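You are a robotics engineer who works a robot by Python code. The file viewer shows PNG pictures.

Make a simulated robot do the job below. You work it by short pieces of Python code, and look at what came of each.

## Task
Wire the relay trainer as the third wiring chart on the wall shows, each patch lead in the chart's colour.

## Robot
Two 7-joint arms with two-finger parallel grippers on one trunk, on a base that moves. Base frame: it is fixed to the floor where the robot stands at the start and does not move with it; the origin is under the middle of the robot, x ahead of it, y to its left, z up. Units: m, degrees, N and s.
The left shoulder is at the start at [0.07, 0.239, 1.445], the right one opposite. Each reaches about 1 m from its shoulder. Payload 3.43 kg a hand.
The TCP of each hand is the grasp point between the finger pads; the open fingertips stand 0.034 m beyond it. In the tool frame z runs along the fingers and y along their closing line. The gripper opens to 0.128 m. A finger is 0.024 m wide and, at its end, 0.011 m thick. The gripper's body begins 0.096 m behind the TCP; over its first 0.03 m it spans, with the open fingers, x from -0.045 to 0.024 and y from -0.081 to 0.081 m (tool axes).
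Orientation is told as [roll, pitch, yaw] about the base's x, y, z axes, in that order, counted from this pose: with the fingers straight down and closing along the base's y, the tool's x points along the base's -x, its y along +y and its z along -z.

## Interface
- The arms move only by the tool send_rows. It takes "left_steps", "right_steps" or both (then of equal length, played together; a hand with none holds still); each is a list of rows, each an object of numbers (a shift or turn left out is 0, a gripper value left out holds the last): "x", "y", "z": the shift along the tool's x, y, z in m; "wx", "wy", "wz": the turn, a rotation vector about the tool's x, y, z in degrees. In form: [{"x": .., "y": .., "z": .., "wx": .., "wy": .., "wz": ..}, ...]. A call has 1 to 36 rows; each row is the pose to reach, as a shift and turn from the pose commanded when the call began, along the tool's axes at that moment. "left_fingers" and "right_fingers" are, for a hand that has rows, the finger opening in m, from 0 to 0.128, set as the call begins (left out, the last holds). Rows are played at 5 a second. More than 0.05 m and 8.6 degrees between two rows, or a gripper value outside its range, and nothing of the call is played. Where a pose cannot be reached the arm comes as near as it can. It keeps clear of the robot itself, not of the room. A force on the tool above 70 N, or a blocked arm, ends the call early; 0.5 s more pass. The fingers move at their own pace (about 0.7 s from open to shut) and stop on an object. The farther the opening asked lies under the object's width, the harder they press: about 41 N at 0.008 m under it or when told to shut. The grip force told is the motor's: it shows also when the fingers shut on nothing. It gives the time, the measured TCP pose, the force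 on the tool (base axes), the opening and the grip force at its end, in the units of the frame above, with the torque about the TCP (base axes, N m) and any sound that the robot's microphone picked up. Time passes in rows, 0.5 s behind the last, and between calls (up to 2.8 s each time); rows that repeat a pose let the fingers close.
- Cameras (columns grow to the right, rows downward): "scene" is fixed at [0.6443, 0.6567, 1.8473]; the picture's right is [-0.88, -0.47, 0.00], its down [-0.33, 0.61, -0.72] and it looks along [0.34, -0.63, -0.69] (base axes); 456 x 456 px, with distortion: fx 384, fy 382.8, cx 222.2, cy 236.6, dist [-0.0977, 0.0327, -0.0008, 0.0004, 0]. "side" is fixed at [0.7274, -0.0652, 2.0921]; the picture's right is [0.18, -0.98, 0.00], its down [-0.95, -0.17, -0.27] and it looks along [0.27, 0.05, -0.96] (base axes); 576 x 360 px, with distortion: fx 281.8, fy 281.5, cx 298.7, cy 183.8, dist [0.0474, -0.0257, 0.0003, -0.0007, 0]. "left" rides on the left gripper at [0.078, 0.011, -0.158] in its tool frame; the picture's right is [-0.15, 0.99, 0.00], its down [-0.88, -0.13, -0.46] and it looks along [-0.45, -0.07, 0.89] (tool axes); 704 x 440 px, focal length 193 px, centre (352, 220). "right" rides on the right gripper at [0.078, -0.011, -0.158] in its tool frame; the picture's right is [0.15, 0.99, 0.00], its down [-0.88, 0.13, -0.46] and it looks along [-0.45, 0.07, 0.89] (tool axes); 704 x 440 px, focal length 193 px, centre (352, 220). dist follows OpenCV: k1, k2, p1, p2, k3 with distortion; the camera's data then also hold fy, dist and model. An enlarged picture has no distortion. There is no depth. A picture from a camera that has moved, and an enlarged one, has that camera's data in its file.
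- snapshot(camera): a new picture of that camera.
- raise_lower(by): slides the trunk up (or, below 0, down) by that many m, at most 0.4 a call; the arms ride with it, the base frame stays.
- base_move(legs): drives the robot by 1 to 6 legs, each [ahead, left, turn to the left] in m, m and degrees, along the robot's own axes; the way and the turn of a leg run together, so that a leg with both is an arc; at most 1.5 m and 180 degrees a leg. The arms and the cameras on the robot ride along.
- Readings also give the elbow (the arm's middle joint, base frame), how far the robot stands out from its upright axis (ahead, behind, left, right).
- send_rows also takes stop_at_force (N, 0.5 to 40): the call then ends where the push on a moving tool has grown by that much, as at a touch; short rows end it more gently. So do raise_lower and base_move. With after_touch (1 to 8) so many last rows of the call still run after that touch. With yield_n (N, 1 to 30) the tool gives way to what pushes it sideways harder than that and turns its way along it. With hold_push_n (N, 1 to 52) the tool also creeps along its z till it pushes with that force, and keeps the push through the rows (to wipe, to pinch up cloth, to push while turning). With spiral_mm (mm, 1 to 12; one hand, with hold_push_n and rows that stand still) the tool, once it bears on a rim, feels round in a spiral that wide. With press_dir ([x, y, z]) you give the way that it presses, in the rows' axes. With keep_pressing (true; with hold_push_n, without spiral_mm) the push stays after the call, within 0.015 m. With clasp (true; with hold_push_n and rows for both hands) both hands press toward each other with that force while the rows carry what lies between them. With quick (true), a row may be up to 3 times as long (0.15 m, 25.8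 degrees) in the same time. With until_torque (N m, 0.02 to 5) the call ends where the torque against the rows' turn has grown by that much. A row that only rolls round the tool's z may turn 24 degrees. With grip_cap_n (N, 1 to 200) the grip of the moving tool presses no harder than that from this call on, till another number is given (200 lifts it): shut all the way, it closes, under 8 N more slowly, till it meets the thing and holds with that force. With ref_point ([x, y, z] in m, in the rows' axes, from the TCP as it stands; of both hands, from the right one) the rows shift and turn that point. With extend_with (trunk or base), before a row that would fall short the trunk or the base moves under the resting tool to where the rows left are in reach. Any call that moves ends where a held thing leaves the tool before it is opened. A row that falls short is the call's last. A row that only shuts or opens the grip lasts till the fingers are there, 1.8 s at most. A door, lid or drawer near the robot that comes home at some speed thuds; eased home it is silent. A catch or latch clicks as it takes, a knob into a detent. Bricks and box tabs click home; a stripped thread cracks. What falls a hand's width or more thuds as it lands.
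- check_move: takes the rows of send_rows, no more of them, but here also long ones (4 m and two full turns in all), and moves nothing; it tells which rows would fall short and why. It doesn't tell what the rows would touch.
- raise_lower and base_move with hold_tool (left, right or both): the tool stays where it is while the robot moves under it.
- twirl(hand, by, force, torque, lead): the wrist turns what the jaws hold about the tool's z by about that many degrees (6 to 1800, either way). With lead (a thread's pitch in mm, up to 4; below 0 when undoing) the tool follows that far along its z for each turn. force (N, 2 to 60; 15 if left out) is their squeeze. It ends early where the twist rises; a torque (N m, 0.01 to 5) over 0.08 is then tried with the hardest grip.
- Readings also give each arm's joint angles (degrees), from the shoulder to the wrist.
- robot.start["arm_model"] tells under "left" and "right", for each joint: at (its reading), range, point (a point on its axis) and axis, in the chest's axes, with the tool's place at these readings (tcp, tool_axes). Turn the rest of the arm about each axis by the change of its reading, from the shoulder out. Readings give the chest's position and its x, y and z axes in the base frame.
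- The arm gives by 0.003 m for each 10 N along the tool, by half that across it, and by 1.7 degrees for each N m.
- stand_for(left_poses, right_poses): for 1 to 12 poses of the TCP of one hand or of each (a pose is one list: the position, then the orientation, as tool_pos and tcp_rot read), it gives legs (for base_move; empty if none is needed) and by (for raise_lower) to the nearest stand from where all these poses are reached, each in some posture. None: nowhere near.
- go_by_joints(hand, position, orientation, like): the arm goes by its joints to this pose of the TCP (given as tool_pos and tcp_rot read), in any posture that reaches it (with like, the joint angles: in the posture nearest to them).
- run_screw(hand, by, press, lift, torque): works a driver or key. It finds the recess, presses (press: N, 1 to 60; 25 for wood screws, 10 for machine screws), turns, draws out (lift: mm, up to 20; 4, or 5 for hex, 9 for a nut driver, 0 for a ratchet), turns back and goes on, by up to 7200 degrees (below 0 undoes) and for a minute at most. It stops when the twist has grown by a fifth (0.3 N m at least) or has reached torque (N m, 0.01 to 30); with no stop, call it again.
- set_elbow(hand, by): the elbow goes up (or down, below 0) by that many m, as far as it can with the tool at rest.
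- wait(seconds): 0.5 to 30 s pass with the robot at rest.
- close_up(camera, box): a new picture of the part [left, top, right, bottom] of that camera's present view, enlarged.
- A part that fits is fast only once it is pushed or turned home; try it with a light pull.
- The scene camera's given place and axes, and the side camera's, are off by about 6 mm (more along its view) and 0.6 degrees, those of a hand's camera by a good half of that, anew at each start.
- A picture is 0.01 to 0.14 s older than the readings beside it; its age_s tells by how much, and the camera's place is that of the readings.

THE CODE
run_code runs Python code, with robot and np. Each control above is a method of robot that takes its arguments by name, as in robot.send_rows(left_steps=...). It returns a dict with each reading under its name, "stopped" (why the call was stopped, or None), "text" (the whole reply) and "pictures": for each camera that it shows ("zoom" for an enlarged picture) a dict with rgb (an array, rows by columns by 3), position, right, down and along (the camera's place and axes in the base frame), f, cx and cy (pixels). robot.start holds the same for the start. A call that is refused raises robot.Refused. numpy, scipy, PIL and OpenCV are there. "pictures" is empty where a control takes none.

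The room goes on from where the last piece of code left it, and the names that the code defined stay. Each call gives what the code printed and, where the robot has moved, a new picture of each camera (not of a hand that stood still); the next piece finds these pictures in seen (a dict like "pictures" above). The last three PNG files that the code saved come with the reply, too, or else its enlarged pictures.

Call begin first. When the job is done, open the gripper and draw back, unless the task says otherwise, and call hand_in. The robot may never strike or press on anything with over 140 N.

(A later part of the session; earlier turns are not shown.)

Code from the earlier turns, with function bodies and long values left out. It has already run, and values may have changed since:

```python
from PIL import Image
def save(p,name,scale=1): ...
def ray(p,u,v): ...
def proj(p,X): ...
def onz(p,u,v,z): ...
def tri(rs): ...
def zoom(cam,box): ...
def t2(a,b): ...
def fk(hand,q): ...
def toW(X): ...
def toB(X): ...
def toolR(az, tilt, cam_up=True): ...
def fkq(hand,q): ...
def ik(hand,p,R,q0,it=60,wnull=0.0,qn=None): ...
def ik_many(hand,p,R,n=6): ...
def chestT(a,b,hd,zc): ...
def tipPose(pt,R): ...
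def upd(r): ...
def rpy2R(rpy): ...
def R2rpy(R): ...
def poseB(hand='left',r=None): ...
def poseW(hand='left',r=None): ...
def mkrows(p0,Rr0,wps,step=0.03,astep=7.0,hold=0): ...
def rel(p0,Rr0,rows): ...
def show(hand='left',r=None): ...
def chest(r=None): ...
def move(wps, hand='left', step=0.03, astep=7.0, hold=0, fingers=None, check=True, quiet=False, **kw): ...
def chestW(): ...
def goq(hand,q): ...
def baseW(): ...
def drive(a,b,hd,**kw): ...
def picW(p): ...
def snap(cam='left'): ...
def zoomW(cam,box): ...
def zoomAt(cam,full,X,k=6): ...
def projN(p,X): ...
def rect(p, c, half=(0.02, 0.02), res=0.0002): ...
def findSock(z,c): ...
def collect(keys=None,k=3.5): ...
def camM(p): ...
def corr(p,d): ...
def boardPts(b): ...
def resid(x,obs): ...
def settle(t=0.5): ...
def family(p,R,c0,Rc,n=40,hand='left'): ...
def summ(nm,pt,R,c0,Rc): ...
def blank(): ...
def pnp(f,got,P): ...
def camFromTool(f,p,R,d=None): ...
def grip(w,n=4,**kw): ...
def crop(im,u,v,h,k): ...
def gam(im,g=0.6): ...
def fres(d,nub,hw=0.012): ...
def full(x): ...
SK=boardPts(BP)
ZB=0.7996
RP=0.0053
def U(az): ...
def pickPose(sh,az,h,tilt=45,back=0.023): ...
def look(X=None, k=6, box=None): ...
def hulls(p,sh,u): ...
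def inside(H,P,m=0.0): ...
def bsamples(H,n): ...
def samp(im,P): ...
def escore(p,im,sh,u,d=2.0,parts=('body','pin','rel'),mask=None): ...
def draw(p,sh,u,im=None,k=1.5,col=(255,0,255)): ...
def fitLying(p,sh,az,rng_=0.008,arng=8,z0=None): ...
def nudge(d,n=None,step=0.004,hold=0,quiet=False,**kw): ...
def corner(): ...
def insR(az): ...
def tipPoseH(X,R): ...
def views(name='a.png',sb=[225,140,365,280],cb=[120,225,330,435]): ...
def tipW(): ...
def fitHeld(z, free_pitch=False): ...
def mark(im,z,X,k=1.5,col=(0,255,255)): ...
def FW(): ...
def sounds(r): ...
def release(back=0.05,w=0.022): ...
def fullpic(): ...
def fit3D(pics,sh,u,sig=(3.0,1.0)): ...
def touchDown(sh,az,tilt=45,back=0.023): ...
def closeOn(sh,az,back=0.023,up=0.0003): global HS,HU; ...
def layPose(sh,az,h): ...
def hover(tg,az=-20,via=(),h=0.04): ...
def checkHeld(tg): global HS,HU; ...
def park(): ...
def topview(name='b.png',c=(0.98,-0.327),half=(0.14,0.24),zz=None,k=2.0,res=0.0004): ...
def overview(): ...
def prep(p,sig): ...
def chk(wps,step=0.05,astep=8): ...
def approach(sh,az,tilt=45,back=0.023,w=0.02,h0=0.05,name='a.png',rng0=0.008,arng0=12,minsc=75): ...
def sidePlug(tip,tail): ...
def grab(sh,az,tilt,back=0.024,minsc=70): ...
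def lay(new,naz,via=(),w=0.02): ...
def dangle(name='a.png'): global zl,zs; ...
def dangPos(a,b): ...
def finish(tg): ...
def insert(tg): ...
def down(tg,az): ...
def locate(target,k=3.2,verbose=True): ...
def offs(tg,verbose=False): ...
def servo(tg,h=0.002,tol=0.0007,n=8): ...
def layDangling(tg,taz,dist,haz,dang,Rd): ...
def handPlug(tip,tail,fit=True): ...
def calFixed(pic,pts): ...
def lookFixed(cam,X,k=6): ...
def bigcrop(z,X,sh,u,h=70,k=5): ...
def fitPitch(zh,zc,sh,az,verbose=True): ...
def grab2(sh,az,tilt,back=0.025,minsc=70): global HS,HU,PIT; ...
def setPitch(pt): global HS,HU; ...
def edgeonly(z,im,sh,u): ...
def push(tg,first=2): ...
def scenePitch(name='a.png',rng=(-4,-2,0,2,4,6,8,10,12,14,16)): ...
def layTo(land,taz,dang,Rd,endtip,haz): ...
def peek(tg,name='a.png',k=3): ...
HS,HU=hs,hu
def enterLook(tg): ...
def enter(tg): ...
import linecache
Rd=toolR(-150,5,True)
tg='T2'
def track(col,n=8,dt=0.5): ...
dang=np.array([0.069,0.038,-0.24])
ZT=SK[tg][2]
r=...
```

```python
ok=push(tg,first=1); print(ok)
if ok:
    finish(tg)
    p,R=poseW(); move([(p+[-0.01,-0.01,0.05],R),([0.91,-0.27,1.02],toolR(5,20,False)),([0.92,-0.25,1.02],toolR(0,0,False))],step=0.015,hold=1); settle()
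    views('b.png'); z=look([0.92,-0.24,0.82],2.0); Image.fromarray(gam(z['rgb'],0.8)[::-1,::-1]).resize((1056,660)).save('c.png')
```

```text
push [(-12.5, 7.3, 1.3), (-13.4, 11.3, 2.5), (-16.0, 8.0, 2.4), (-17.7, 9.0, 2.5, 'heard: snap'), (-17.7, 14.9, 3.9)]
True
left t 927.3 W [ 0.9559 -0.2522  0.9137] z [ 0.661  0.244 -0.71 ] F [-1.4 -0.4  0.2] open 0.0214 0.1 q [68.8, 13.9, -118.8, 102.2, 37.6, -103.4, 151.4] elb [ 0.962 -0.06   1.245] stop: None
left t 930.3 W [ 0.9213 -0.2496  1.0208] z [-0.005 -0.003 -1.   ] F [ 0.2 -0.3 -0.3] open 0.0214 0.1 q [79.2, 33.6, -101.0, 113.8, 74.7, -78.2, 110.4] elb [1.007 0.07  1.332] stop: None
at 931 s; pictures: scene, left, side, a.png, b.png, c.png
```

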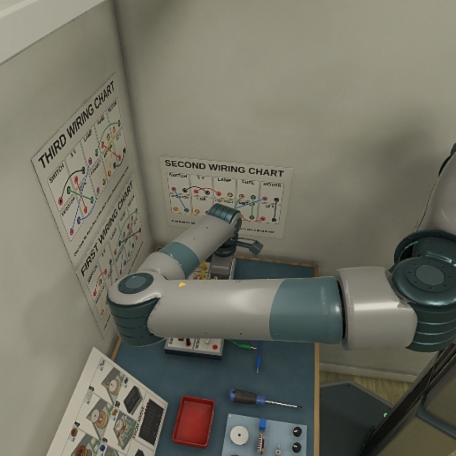

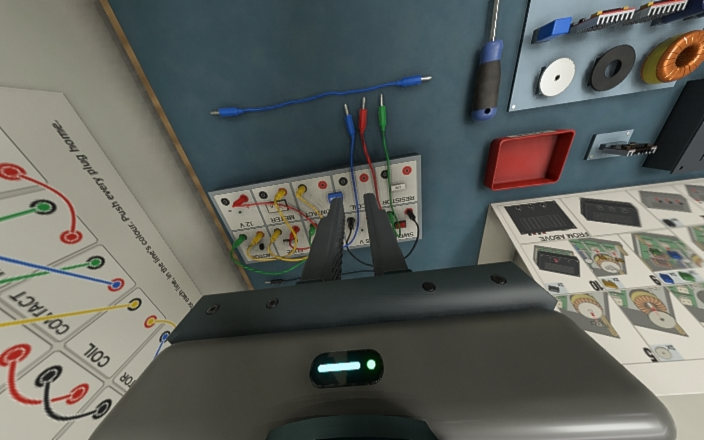

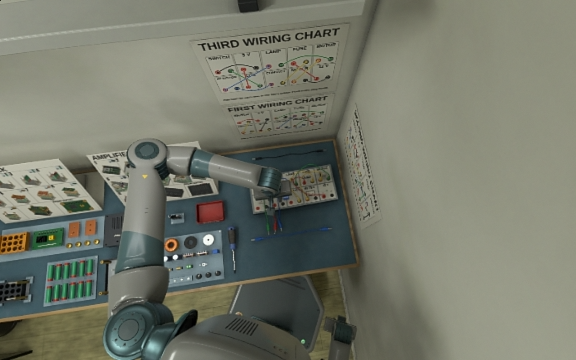

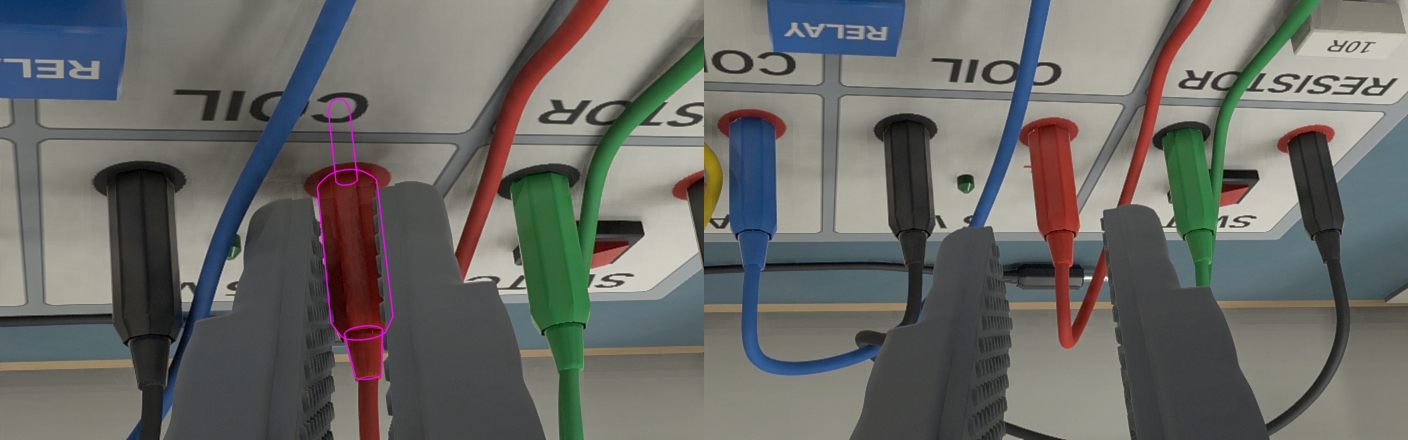

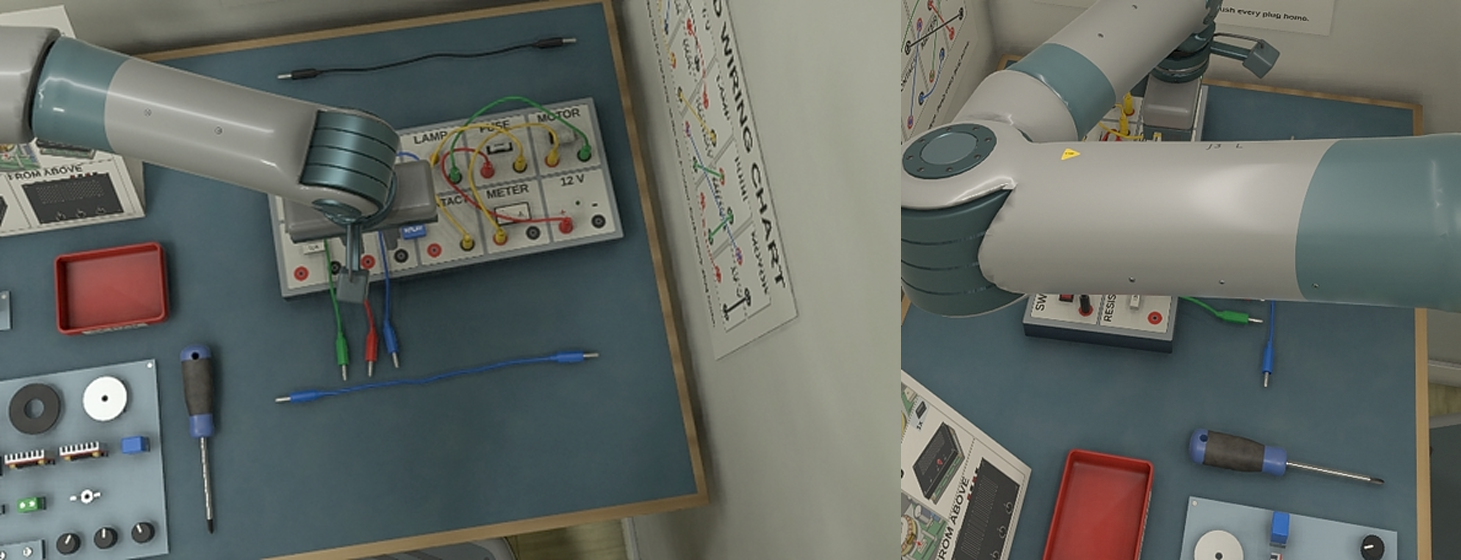

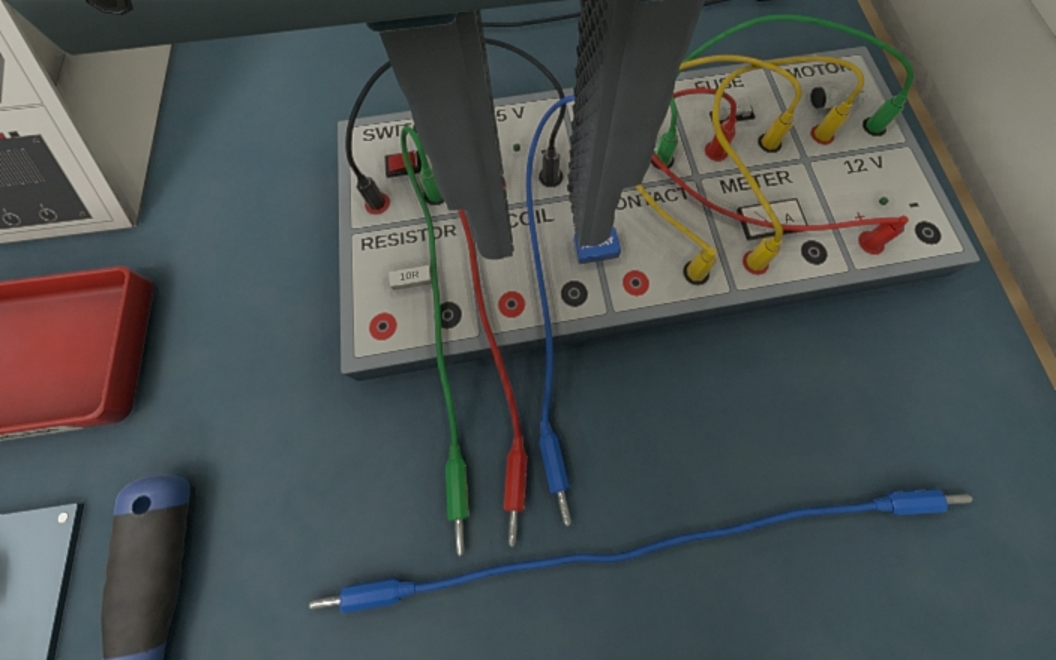

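```python
PB=handPlug((345,104),(352,134)); PR=handPlug((364,97),(363,131)); PG=handPlug((382,94),(384,127))
sh,az=PB
wps=[pickPose(sh,az,0.12,35,0.024)]
print(chk(wps+[pickPose(sh,az,0,35,0.024)]))
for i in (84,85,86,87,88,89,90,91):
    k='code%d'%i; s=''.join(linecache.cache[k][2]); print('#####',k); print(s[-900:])
```

```text
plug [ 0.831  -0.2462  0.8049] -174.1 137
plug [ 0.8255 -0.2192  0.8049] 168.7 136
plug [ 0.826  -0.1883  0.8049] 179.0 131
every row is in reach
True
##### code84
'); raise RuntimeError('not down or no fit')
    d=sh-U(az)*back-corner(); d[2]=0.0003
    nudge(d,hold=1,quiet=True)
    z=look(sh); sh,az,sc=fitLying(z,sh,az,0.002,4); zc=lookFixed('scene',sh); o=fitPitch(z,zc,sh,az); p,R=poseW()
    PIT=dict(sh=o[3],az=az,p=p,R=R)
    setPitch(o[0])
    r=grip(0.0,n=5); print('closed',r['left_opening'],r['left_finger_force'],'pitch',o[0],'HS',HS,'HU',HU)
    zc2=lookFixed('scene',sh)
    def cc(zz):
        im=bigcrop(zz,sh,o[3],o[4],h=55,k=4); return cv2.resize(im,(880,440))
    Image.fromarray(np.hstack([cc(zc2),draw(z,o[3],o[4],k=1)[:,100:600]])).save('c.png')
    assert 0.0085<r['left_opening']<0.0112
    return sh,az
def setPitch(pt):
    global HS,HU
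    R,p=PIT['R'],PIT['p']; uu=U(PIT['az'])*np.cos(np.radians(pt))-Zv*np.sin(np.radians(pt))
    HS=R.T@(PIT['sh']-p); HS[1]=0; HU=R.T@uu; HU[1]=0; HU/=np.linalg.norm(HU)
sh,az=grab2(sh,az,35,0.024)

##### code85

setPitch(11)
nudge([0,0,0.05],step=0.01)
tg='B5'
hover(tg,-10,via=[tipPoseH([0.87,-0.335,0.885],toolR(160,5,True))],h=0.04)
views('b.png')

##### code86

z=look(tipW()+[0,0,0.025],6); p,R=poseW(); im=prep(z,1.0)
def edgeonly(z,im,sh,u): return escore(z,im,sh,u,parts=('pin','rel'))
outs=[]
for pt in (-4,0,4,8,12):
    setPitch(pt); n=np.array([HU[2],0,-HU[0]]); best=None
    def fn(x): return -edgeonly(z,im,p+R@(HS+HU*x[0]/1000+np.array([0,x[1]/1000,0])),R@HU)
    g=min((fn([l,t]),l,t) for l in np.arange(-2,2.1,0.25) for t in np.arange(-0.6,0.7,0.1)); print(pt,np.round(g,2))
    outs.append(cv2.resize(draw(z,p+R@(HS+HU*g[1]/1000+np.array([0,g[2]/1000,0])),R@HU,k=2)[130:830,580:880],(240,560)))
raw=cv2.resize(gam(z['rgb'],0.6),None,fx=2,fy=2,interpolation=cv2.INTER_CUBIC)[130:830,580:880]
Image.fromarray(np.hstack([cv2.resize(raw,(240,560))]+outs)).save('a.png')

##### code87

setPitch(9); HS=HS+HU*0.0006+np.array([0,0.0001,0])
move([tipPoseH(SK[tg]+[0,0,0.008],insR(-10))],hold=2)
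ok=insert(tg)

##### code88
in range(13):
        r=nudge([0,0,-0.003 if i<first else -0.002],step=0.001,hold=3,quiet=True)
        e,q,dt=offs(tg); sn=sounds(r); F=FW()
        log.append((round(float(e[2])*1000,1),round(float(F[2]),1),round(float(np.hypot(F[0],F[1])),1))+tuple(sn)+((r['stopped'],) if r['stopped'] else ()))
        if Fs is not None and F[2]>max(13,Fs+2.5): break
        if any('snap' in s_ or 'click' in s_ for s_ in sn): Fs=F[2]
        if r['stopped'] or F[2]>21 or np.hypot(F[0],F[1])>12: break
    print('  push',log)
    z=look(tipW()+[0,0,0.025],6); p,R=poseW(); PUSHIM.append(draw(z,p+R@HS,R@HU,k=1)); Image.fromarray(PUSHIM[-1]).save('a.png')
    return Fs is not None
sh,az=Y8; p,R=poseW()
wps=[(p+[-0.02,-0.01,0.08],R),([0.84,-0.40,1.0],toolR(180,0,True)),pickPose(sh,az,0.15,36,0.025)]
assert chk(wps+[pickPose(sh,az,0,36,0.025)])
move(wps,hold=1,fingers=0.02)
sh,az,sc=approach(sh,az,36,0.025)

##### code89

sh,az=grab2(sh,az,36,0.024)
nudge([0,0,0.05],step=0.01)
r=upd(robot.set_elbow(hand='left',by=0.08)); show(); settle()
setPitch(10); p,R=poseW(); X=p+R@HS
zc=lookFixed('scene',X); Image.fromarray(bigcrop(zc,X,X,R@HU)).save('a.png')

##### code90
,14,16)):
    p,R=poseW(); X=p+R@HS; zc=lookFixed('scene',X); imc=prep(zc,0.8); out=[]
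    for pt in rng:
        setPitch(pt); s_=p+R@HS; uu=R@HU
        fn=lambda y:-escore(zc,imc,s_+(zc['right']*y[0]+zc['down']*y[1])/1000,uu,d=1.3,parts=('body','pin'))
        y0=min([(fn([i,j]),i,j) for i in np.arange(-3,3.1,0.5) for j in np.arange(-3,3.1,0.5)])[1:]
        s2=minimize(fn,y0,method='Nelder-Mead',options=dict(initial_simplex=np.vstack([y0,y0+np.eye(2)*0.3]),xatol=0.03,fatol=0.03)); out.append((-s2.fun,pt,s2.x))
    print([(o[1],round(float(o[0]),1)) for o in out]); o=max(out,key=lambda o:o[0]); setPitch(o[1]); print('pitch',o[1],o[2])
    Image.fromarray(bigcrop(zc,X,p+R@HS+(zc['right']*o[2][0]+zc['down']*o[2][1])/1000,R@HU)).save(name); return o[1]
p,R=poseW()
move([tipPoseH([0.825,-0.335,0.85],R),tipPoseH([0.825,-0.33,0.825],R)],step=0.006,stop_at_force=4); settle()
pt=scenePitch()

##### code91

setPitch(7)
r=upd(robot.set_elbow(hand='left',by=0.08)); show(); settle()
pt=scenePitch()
at 931 s; pictures: scene, side, 1447_zoom.png, 1448_zoom.png, 1449_zoom.png
```

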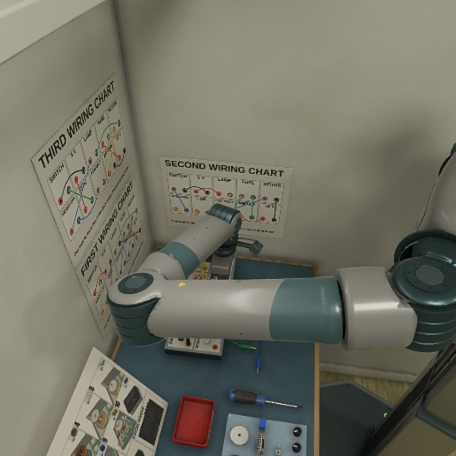

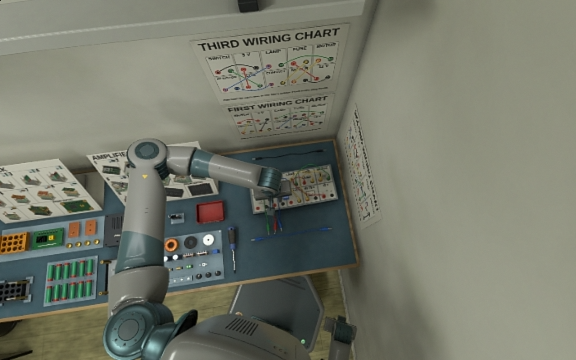

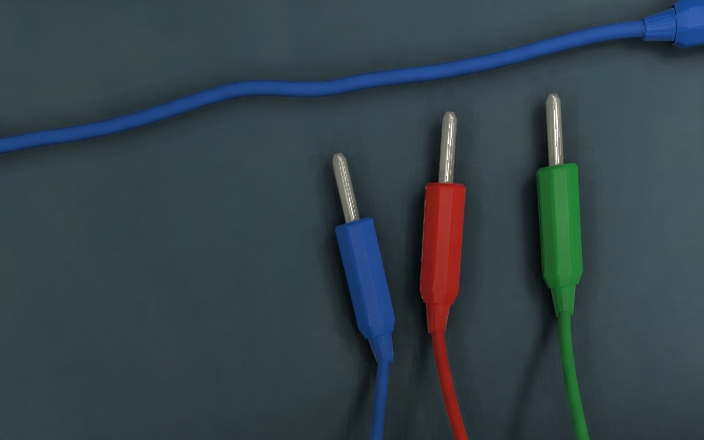

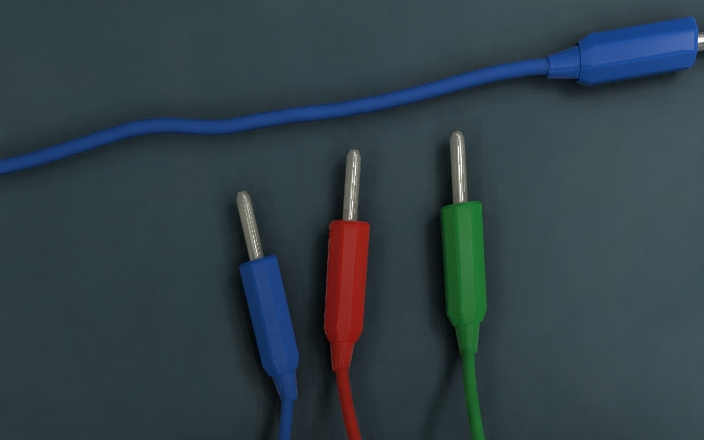

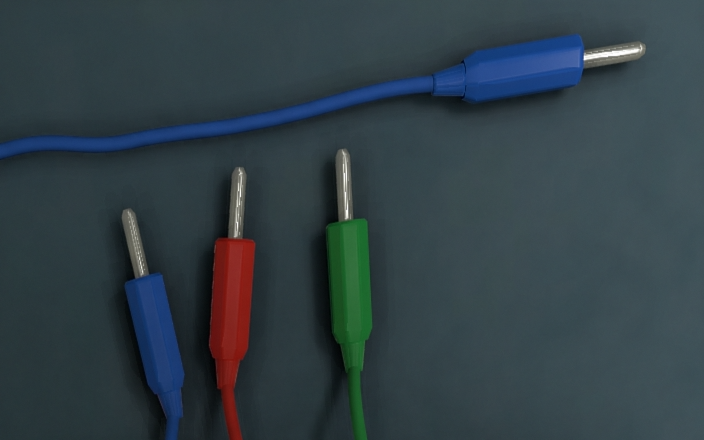

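```python
c=np.array([0.831,-0.2498,ZB])
wps=[pickPose(c,180,0.10,0,0.007),pickPose(c,180,0.03,0,0.007)]
assert chk(wps+[pickPose(c,180,0,0,0.007)])
move(wps[:1],step=0.02,fingers=0.022,hold=1); move(wps[1:],step=0.01,stop_at_force=4); settle()
z=look(PB[0]); PB=fitLying(z,PB[0],PB[1],0.005,6)[:2]; PR=fitLying(z,PR[0],PR[1],0.005,6)[:2]; print(PB,PR,corner())
im=draw(z,PB[0],U(PB[1])); 
p,R=poseW()
for y in (0.011,0.022,-0.011,-0.022):
    for x in (-0.012,0.012):
        X=p+R@np.array([x,y,0.034]); X[2]=ZB+RP; mark(im,z,X,col=(0,255,0))
Image.fromarray(im).save('a.png')
```

```text
every row is in reach
left t 932.7 W [ 0.825  -0.2517  0.9317] z [-0.003 -0.002 -1.   ] F [-0.6 -0.1 -0.3] open 0.0214 0.0 q [68.5, 27.3, -106.0, 117.8, 60.3, -77.3, 124.4] elb [0.985 0.03  1.259] stop: None
left t 935.8 W [ 0.8265 -0.2487  0.8649] z [ 0.003  0.002 -1.   ] F [ 1.1 -0.5  0.2] open 0.0214 0.1 q [62.8, 26.1, -108.7, 110.5, 54.4, -72.6, 122.1] elb [0.969 0.031 1.221] stop: None
(array([ 0.8325, -0.2464,  0.8049]), np.float64(-174.21709744943647)) (array([ 0.8269, -0.2195,  0.8049]), np.float64(168.35281469280625)) [ 0.8385 -0.2488  0.8312]
at 936 s; pictures: scene, left, side, a.png
```

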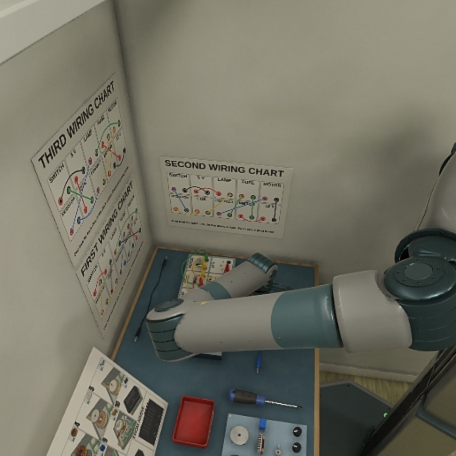

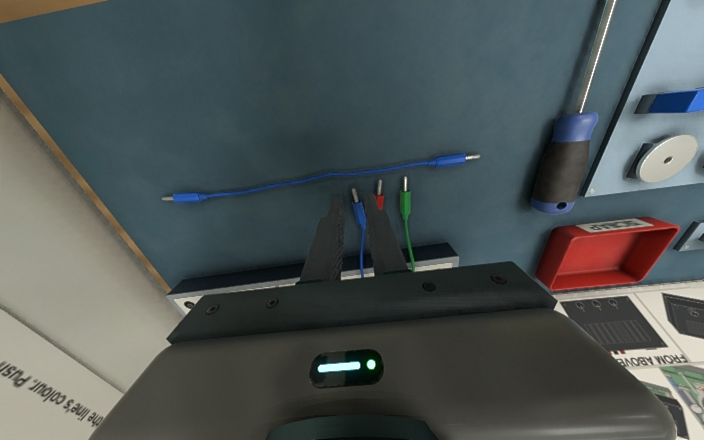

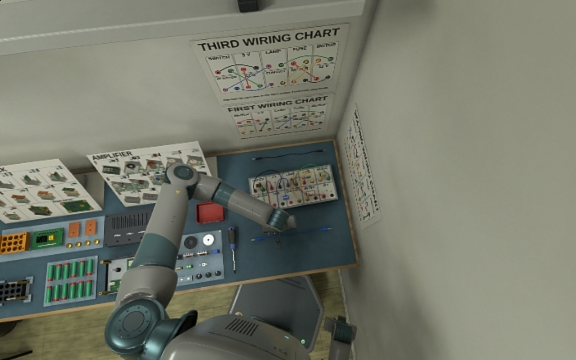

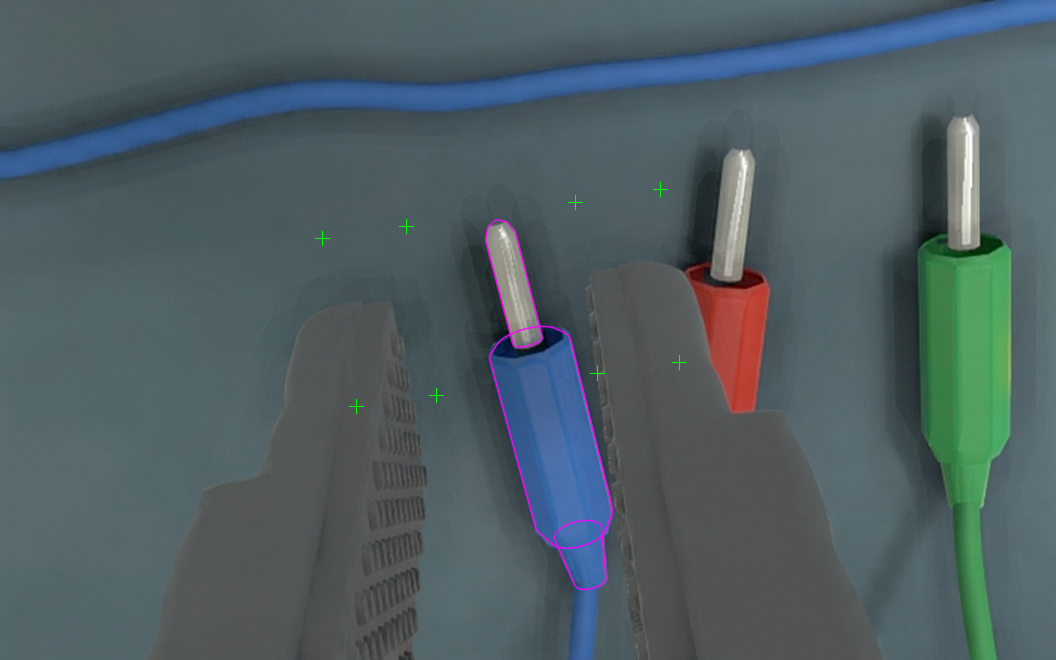

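```python
nudge([-0.001,-0.001,0],hold=1,quiet=True)
r=nudge([0,0,-0.036],step=0.002,stop_at_force=3); print(corner()-[0,0,ZB])
if corner()[2]-ZB<0.003:
    nudge([0,0,0.0015],quiet=True)
    nudge([0.0,-0.003,0],step=0.002,quiet=True)
    nudge([0.010,-0.005,0],step=0.002,hold=1,quiet=True)
    r=grip(0.0,n=5); print(r['left_opening'])
    nudge([-0.002,-0.014,0.0005],step=0.002,hold=1,quiet=True)
    grip(0.02); nudge([0,0,0.04],step=0.01); settle()
z=look([0.83,-0.25,ZB],4); Image.fromarray(gam(z['rgb'],0.7)).save('a.png')
```

```text
left t 940.9 W [ 0.8257 -0.2496  0.8341] z [ 0.005  0.002 -1.   ] F [ 1.2  0.  -0.1] open 0.0214 0.2 q [60.5, 25.1, -109.8, 106.4, 52.5, -70.0, 121.0] elb [0.958 0.031 1.209] stop: stopped in row 18 (left hand): the force on the tool changed by as much as was asked; the commanded pose now lies on the row's line, as far along as the tool got
[ 0.8379 -0.2496  0.0006]
0.0095
left t 949.7 W [ 0.833  -0.2728  0.8747] z [ 0.005  0.003 -1.   ] F [ 0.9 -0.  -0.3] open 0.0195 0.0 q [64.0, 23.8, -107.3, 108.2, 57.0, -73.4, 121.0] elb [0.968 0.015 1.224] stop: None
at 950 s; pictures: scene, left, side, a.png
```

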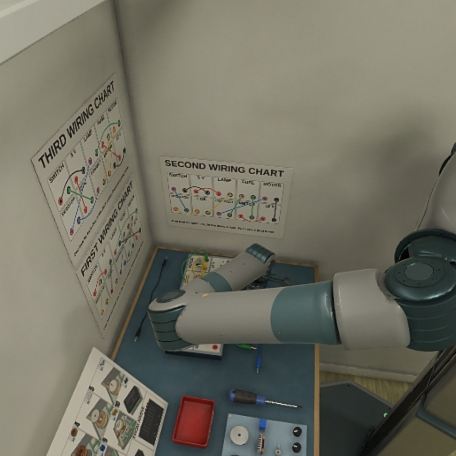

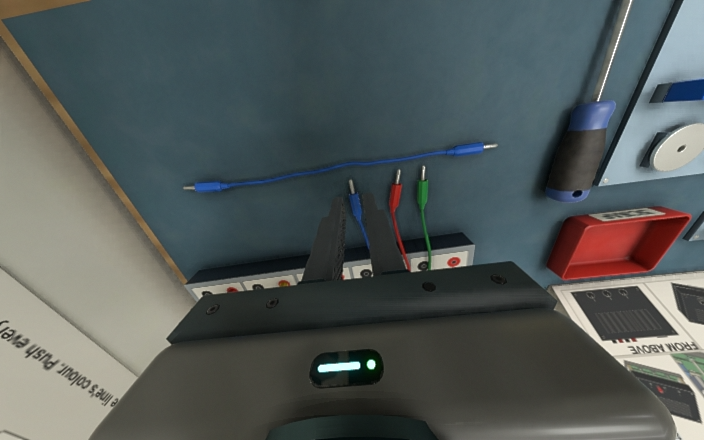

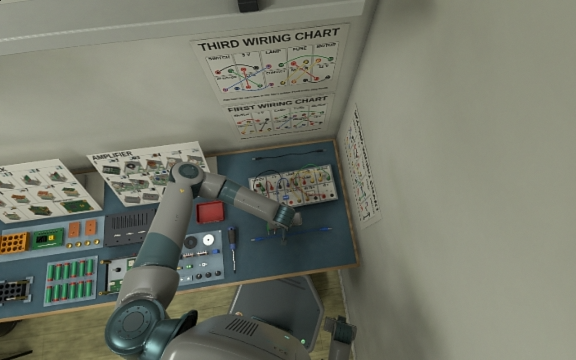

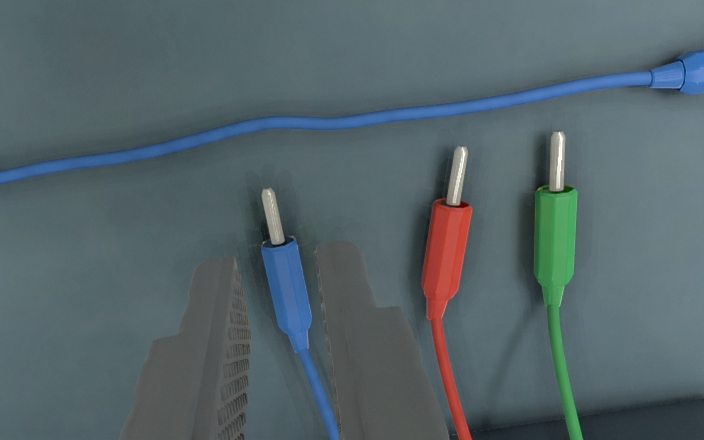

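```python
sh,az=handPlug((352,180),(358,216))
wps=[pickPose(sh,az,0.07,35,0.024)]
assert chk(wps+[pickPose(sh,az,0,35,0.024)])
move(wps,hold=1,fingers=0.02,step=0.012,astep=5)
sh,az,sc=approach(sh,az,35,0.024)
```

```text
plug [ 0.8317 -0.2734  0.8049] -176.9 126
every row is in reach
left t 952.3 W [ 0.867  -0.2698  0.9068] z [-0.571 -0.032 -0.82 ] F [-0.1  0.3 -0.2] open 0.0195 0.0 q [62.0, 29.0, -95.1, 86.1, 102.5, -72.1, 81.2] elb [0.971 0.054 1.224] stop: None
left t 953.8 W [ 0.8636 -0.2704  0.8844] z [-0.571 -0.033 -0.82 ] F [-0.3 -0.3 -0.9] open 0.0195 0.1 q [60.2, 27.7, -95.3, 83.3, 101.6, -71.2, 79.5] elb [0.965 0.046 1.212] stop: None
fit [ 0.8308 -0.272   0.8049] -177.0 133
left t 956.3 W [ 0.8643 -0.2708  0.8456] z [-0.573 -0.033 -0.819] F [0.8 0.8 0.1] open 0.0195 0.1 q [57.1, 25.6, -95.2, 77.3, 100.7, -70.2, 75.3] elb [0.952 0.037 1.192] stop: None
fit [ 0.8301 -0.2724  0.8049] -176.8 132
at 957 s; pictures: scene, left, side, a.png
```

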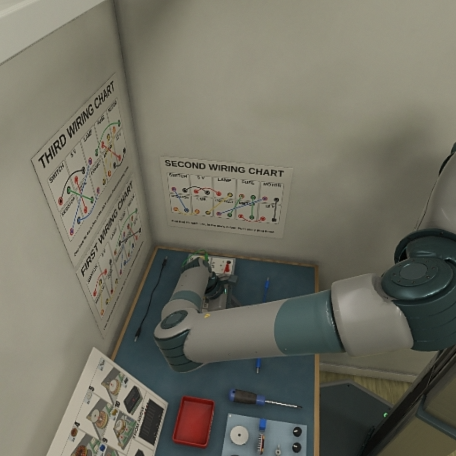

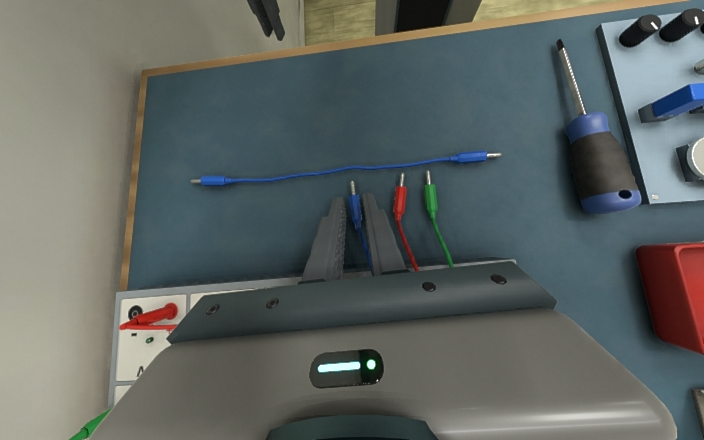

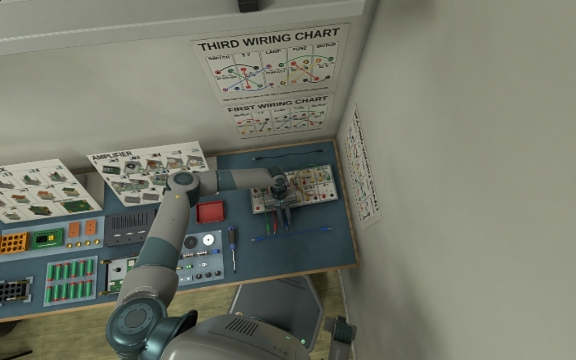

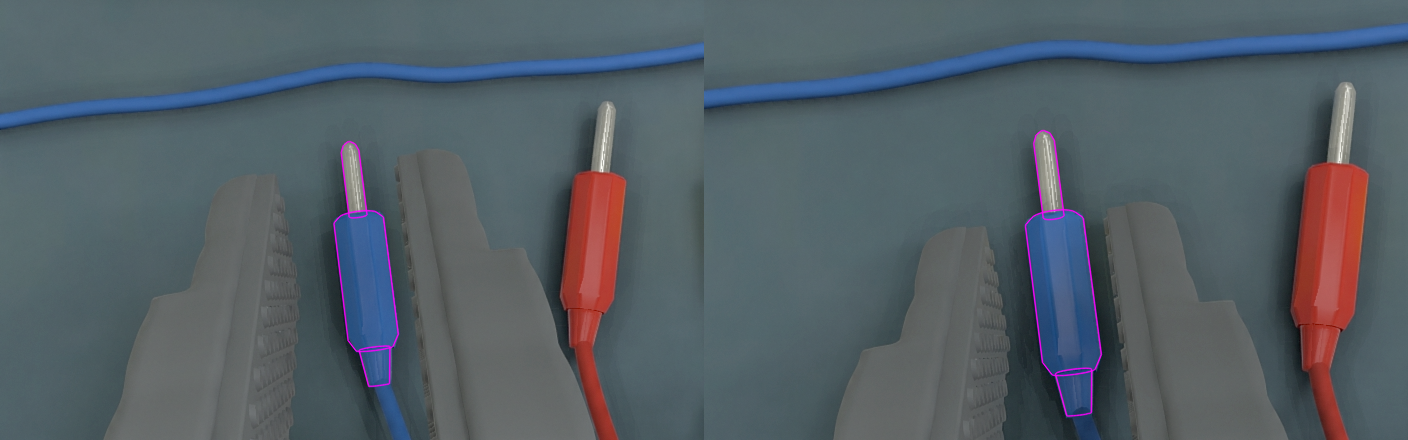

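```python
def grab3(sh,az,tilt,back=0.024,minsc=70):
    global HS,HU,PIT
    sh,az,sc,z,h=touchDown(sh,az,tilt,back)
    if not(h<0.003 and sc>minsc):
        Image.fromarray(draw(z,sh,U(az))).save('a.png'); raise RuntimeError('not down or no fit')
    d=sh-U(az)*back-corner(); d[2]=0.0003
    nudge(d,hold=1,quiet=True)
    z=look(sh); sh,az,sc=fitLying(z,sh,az,0.002,4); o=fitPitch(z,None,sh,az); p,R=poseW()
    PIT=dict(sh=np.array(sh),az=az,p=p,R=R); setPitch(0)
    r=grip(0.0,n=5); print('closed',r['left_opening'],r['left_finger_force'],'HS',HS,'HU',HU)
    assert 0.0085<r['left_opening']<0.0112
    return sh,az
sh,az=grab3(sh,az,35,0.024)
nudge([0.004,0,0.05],step=0.01)
p,R=poseW()
move([tipPoseH([0.835,-0.25,0.875],toolR(178,10,True))],step=0.01,astep=5,hold=1)
r=upd(robot.set_elbow(hand='left',by=0.10)); show(); settle()
pt=scenePitch()
```

```text
touch True corner h mm -0.0 behind 22.9 side -0.9 az -177.0 sc 130
Traceback (most recent call last):
  File "code130", line 13, in <module>
    sh,az=grab3(sh,az,35,0.024)
          ~~~~~^^^^^^^^^^^^^^^^
  File "code130", line 8, in grab3
    z=look(sh); sh,az,sc=fitLying(z,sh,az,0.002,4); o=fitPitch(z,None,sh,az); p,R=poseW()
                                                      ~~~~~~~~^^^^^^^^^^^^^^
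  File "code83", line 3, in fitPitch
    imh=prep(zh,1.0); imc=prep(zc,0.8); u0=U(az); v0=U(az+90)
                          ~~~~^^^^^^^^
  File "code44", line 3, in prep
    L=np.log(cv2.GaussianBlur(p['rgb'].astype(np.float32),(0,0),sig)+12)
                              ~^^^^^^^
TypeError: 'NoneType' object is not subscriptable
at 961 s; pictures: scene, left, side, 1488_zoom.png, 1490_zoom.png
```

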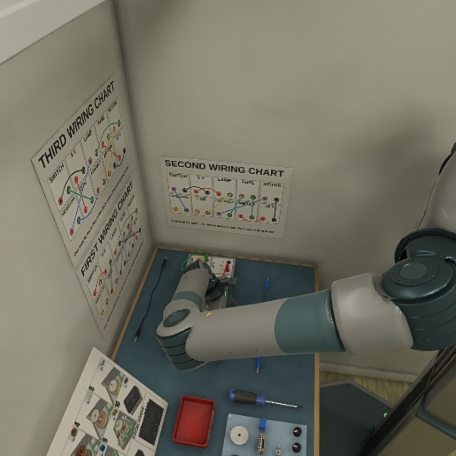

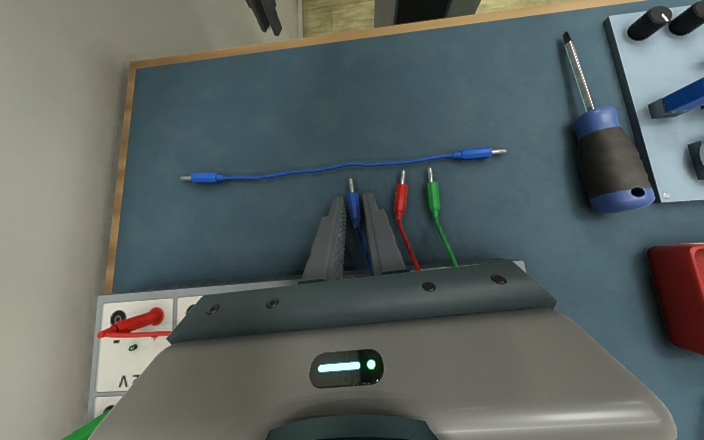

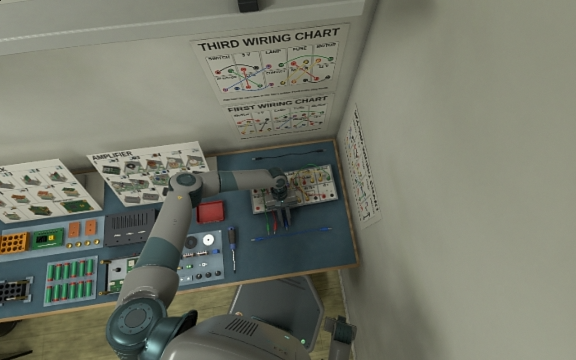

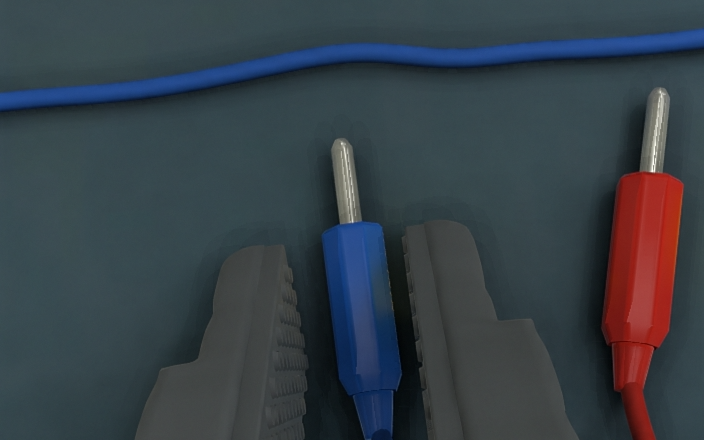

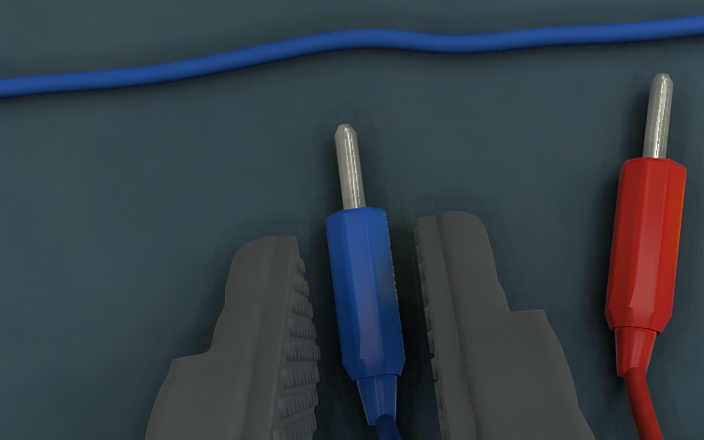

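```python
def close3(sh,az):
    global PIT
    z=look(sh); sh,az,sc=fitLying(z,sh,az,0.003,4); p,R=poseW()
    PIT=dict(sh=np.array(sh),az=az,p=p,R=R); setPitch(0)
    r=grip(0.0,n=5); print('closed',r['left_opening'],r['left_finger_force'],'HS',HS,'HU',HU,'sc',sc)
    assert 0.0085<r['left_opening']<0.0112
    return sh,az
def grab3(sh,az,tilt,back=0.024,minsc=70):
    sh,az,sc,z,h=touchDown(sh,az,tilt,back)
    if not(h<0.003 and sc>minsc):
        Image.fromarray(draw(z,sh,U(az))).save('a.png'); raise RuntimeError('not down or no fit')
    d=sh-U(az)*back-corner(); d[2]=0.0003
    nudge(d,hold=1,quiet=True)
    return close3(sh,az)
sh,az=close3(sh,az)
nudge([0.004,0,0.05],step=0.01)
move([tipPoseH([0.835,-0.25,0.875],toolR(178,10,True))],step=0.01,astep=5,hold=1)
r=upd(robot.set_elbow(hand='left',by=0.10)); show(); settle()
pt=scenePitch()
```

```text
closed 0.0095 40.5 HS [0.0106 0.     0.0443] HU [0.8192 0.     0.5736] sc 126.83171844482422
left t 963.8 W [ 0.868  -0.2706  0.8832] z [-0.573 -0.024 -0.819] F [ 0.1 -0.3  0.7] open 0.0095 41.3 q [59.9, 27.4, -94.7, 82.0, 101.6, -72.3, 78.9] elb [0.963 0.045 1.215] stop: None
left t 965.7 W [ 0.8697 -0.2491  0.9264] z [-0.177  0.006 -0.984] F [-0.4  0.1  0.4] open 0.0095 40.7 q [68.9, 31.1, -102.9, 107.0, 74.9, -70.7, 104.6] elb [0.987 0.06  1.267] stop: None
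left t 967.1 W [ 0.8689 -0.2507  0.9265] z [-0.177  0.006 -0.984] F [1.2 0.2 0.1] open 0.0095 41.0 q [87.3, 23.3, -129.1, 107.4, 84.8, -49.0, 109.3] elb [ 1.006 -0.003  1.369] stop: None
[(-4, 61.1), (-2, 61.2), (0, 60.9), (2, 58.9), (4, 57.9), (6, 55.8), (8, 53.3), (10, 51.9), (12, 49.8), (14, 48.1), (16, 46.8)]
pitch -2 [-0.3144  0.592 ]
at 968 s; pictures: scene, left, side, a.png
```

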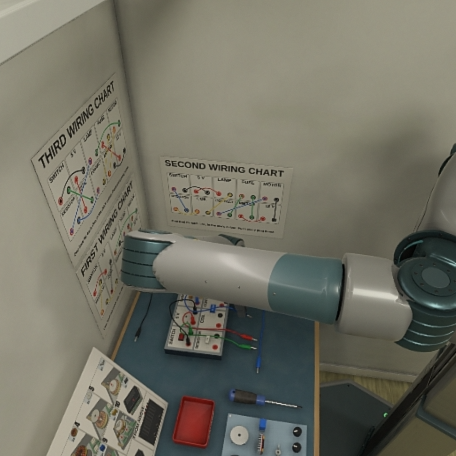

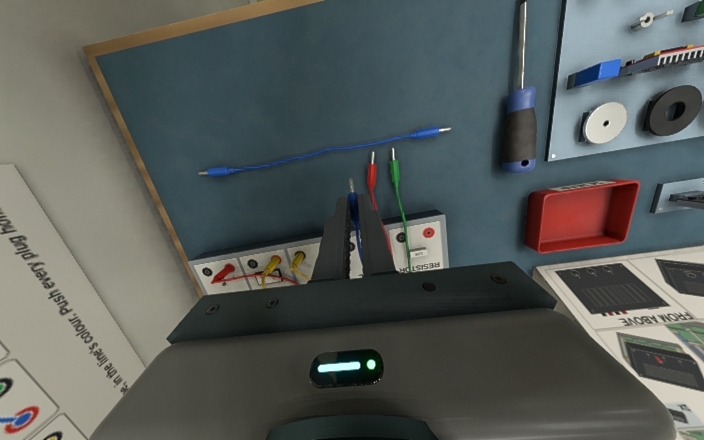

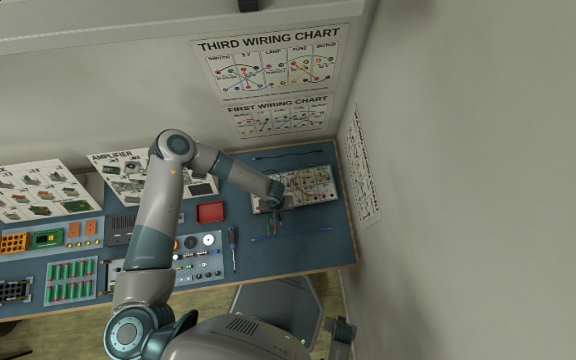

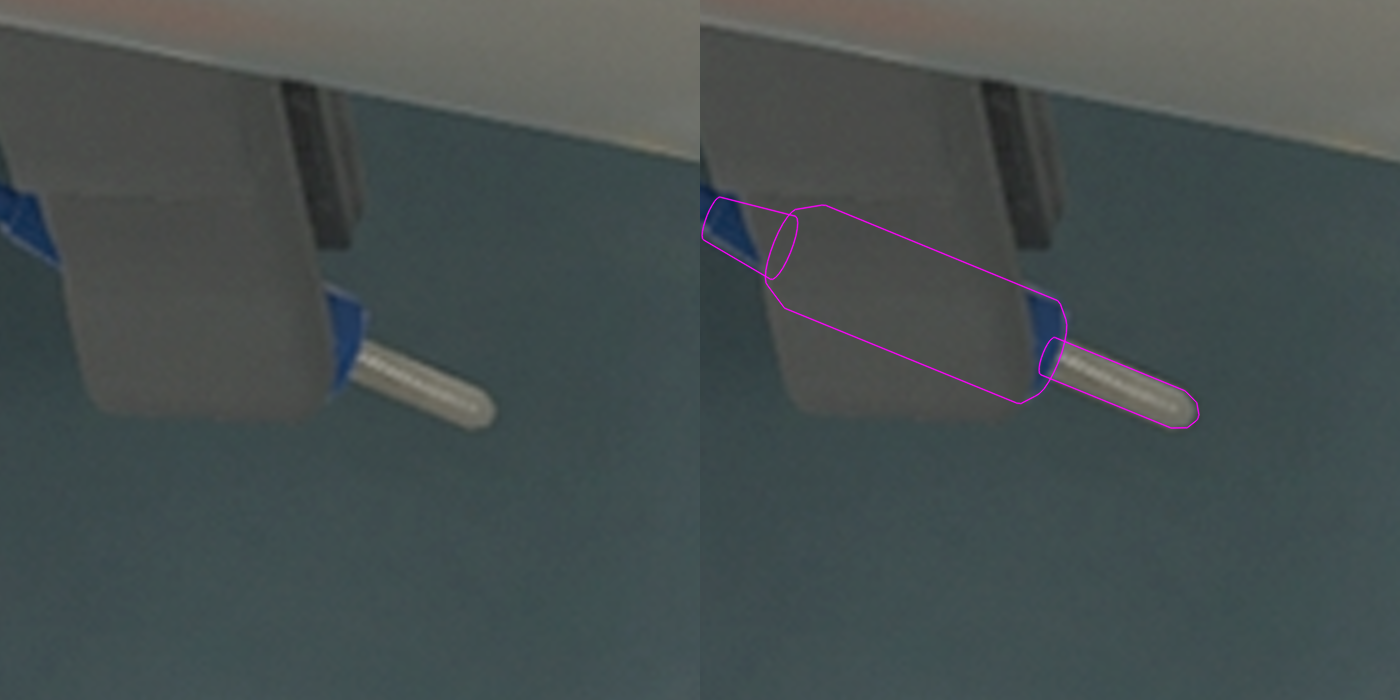

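```python
setPitch(0); tg='B0'
r=upd(robot.set_elbow(hand='left',by=-0.08)); show()
wps=[tipPoseH([0.86,-0.235,0.895],toolR(0,12,False)),tipPoseH([0.90,-0.19,0.90],toolR(4,38,False)),tipPoseH(SK[tg]+[0,0,0.04],insR(8))]
if chk(wps+[tipPoseH(SK[tg]+[0,0,-0.018],insR(8))]):
    hover(tg,8,via=wps[:2],h=0.04); views('b.png')
```

```text
left t 968.9 W [ 0.8691 -0.2506  0.9262] z [-0.177  0.006 -0.984] F [-0.  -0.4 -0.6] open 0.0095 41.0 q [73.6, 29.8, -109.8, 106.9, 77.2, -65.3, 106.0] elb [0.997 0.048 1.293] stop: None
every row is in reach
left t 972.1 W [ 0.9029 -0.1595  0.9228] z [ 0.812  0.115 -0.572] F [-0.3 -0.4 -0.5] open 0.0095 41.3 q [68.8, 13.8, -137.3, 119.7, 25.9, -115.3, 165.0] elb [ 0.962 -0.05   1.238] stop: None
left t 973.8 W [ 0.9045 -0.1626  0.8963] z [ 0.812  0.111 -0.574] F [-0.9 -0.   0.3] open 0.0095 40.7 q [62.4, 17.5, -131.8, 115.5, 18.0, -115.2, 156.9] elb [ 0.951 -0.019  1.198] stop: None
held fit [ 0.21 -0.17 -0.22] 34.9 opening 0.0095
rings ['B0', 'B2', 'B3'] rms px 0.03 tip err mm [-0.4  -0.28 -0.73]
tip - socket [ 0.76 -2.14  9.76]
at 974 s; pictures: scene, left, side, a.png, b.png
```

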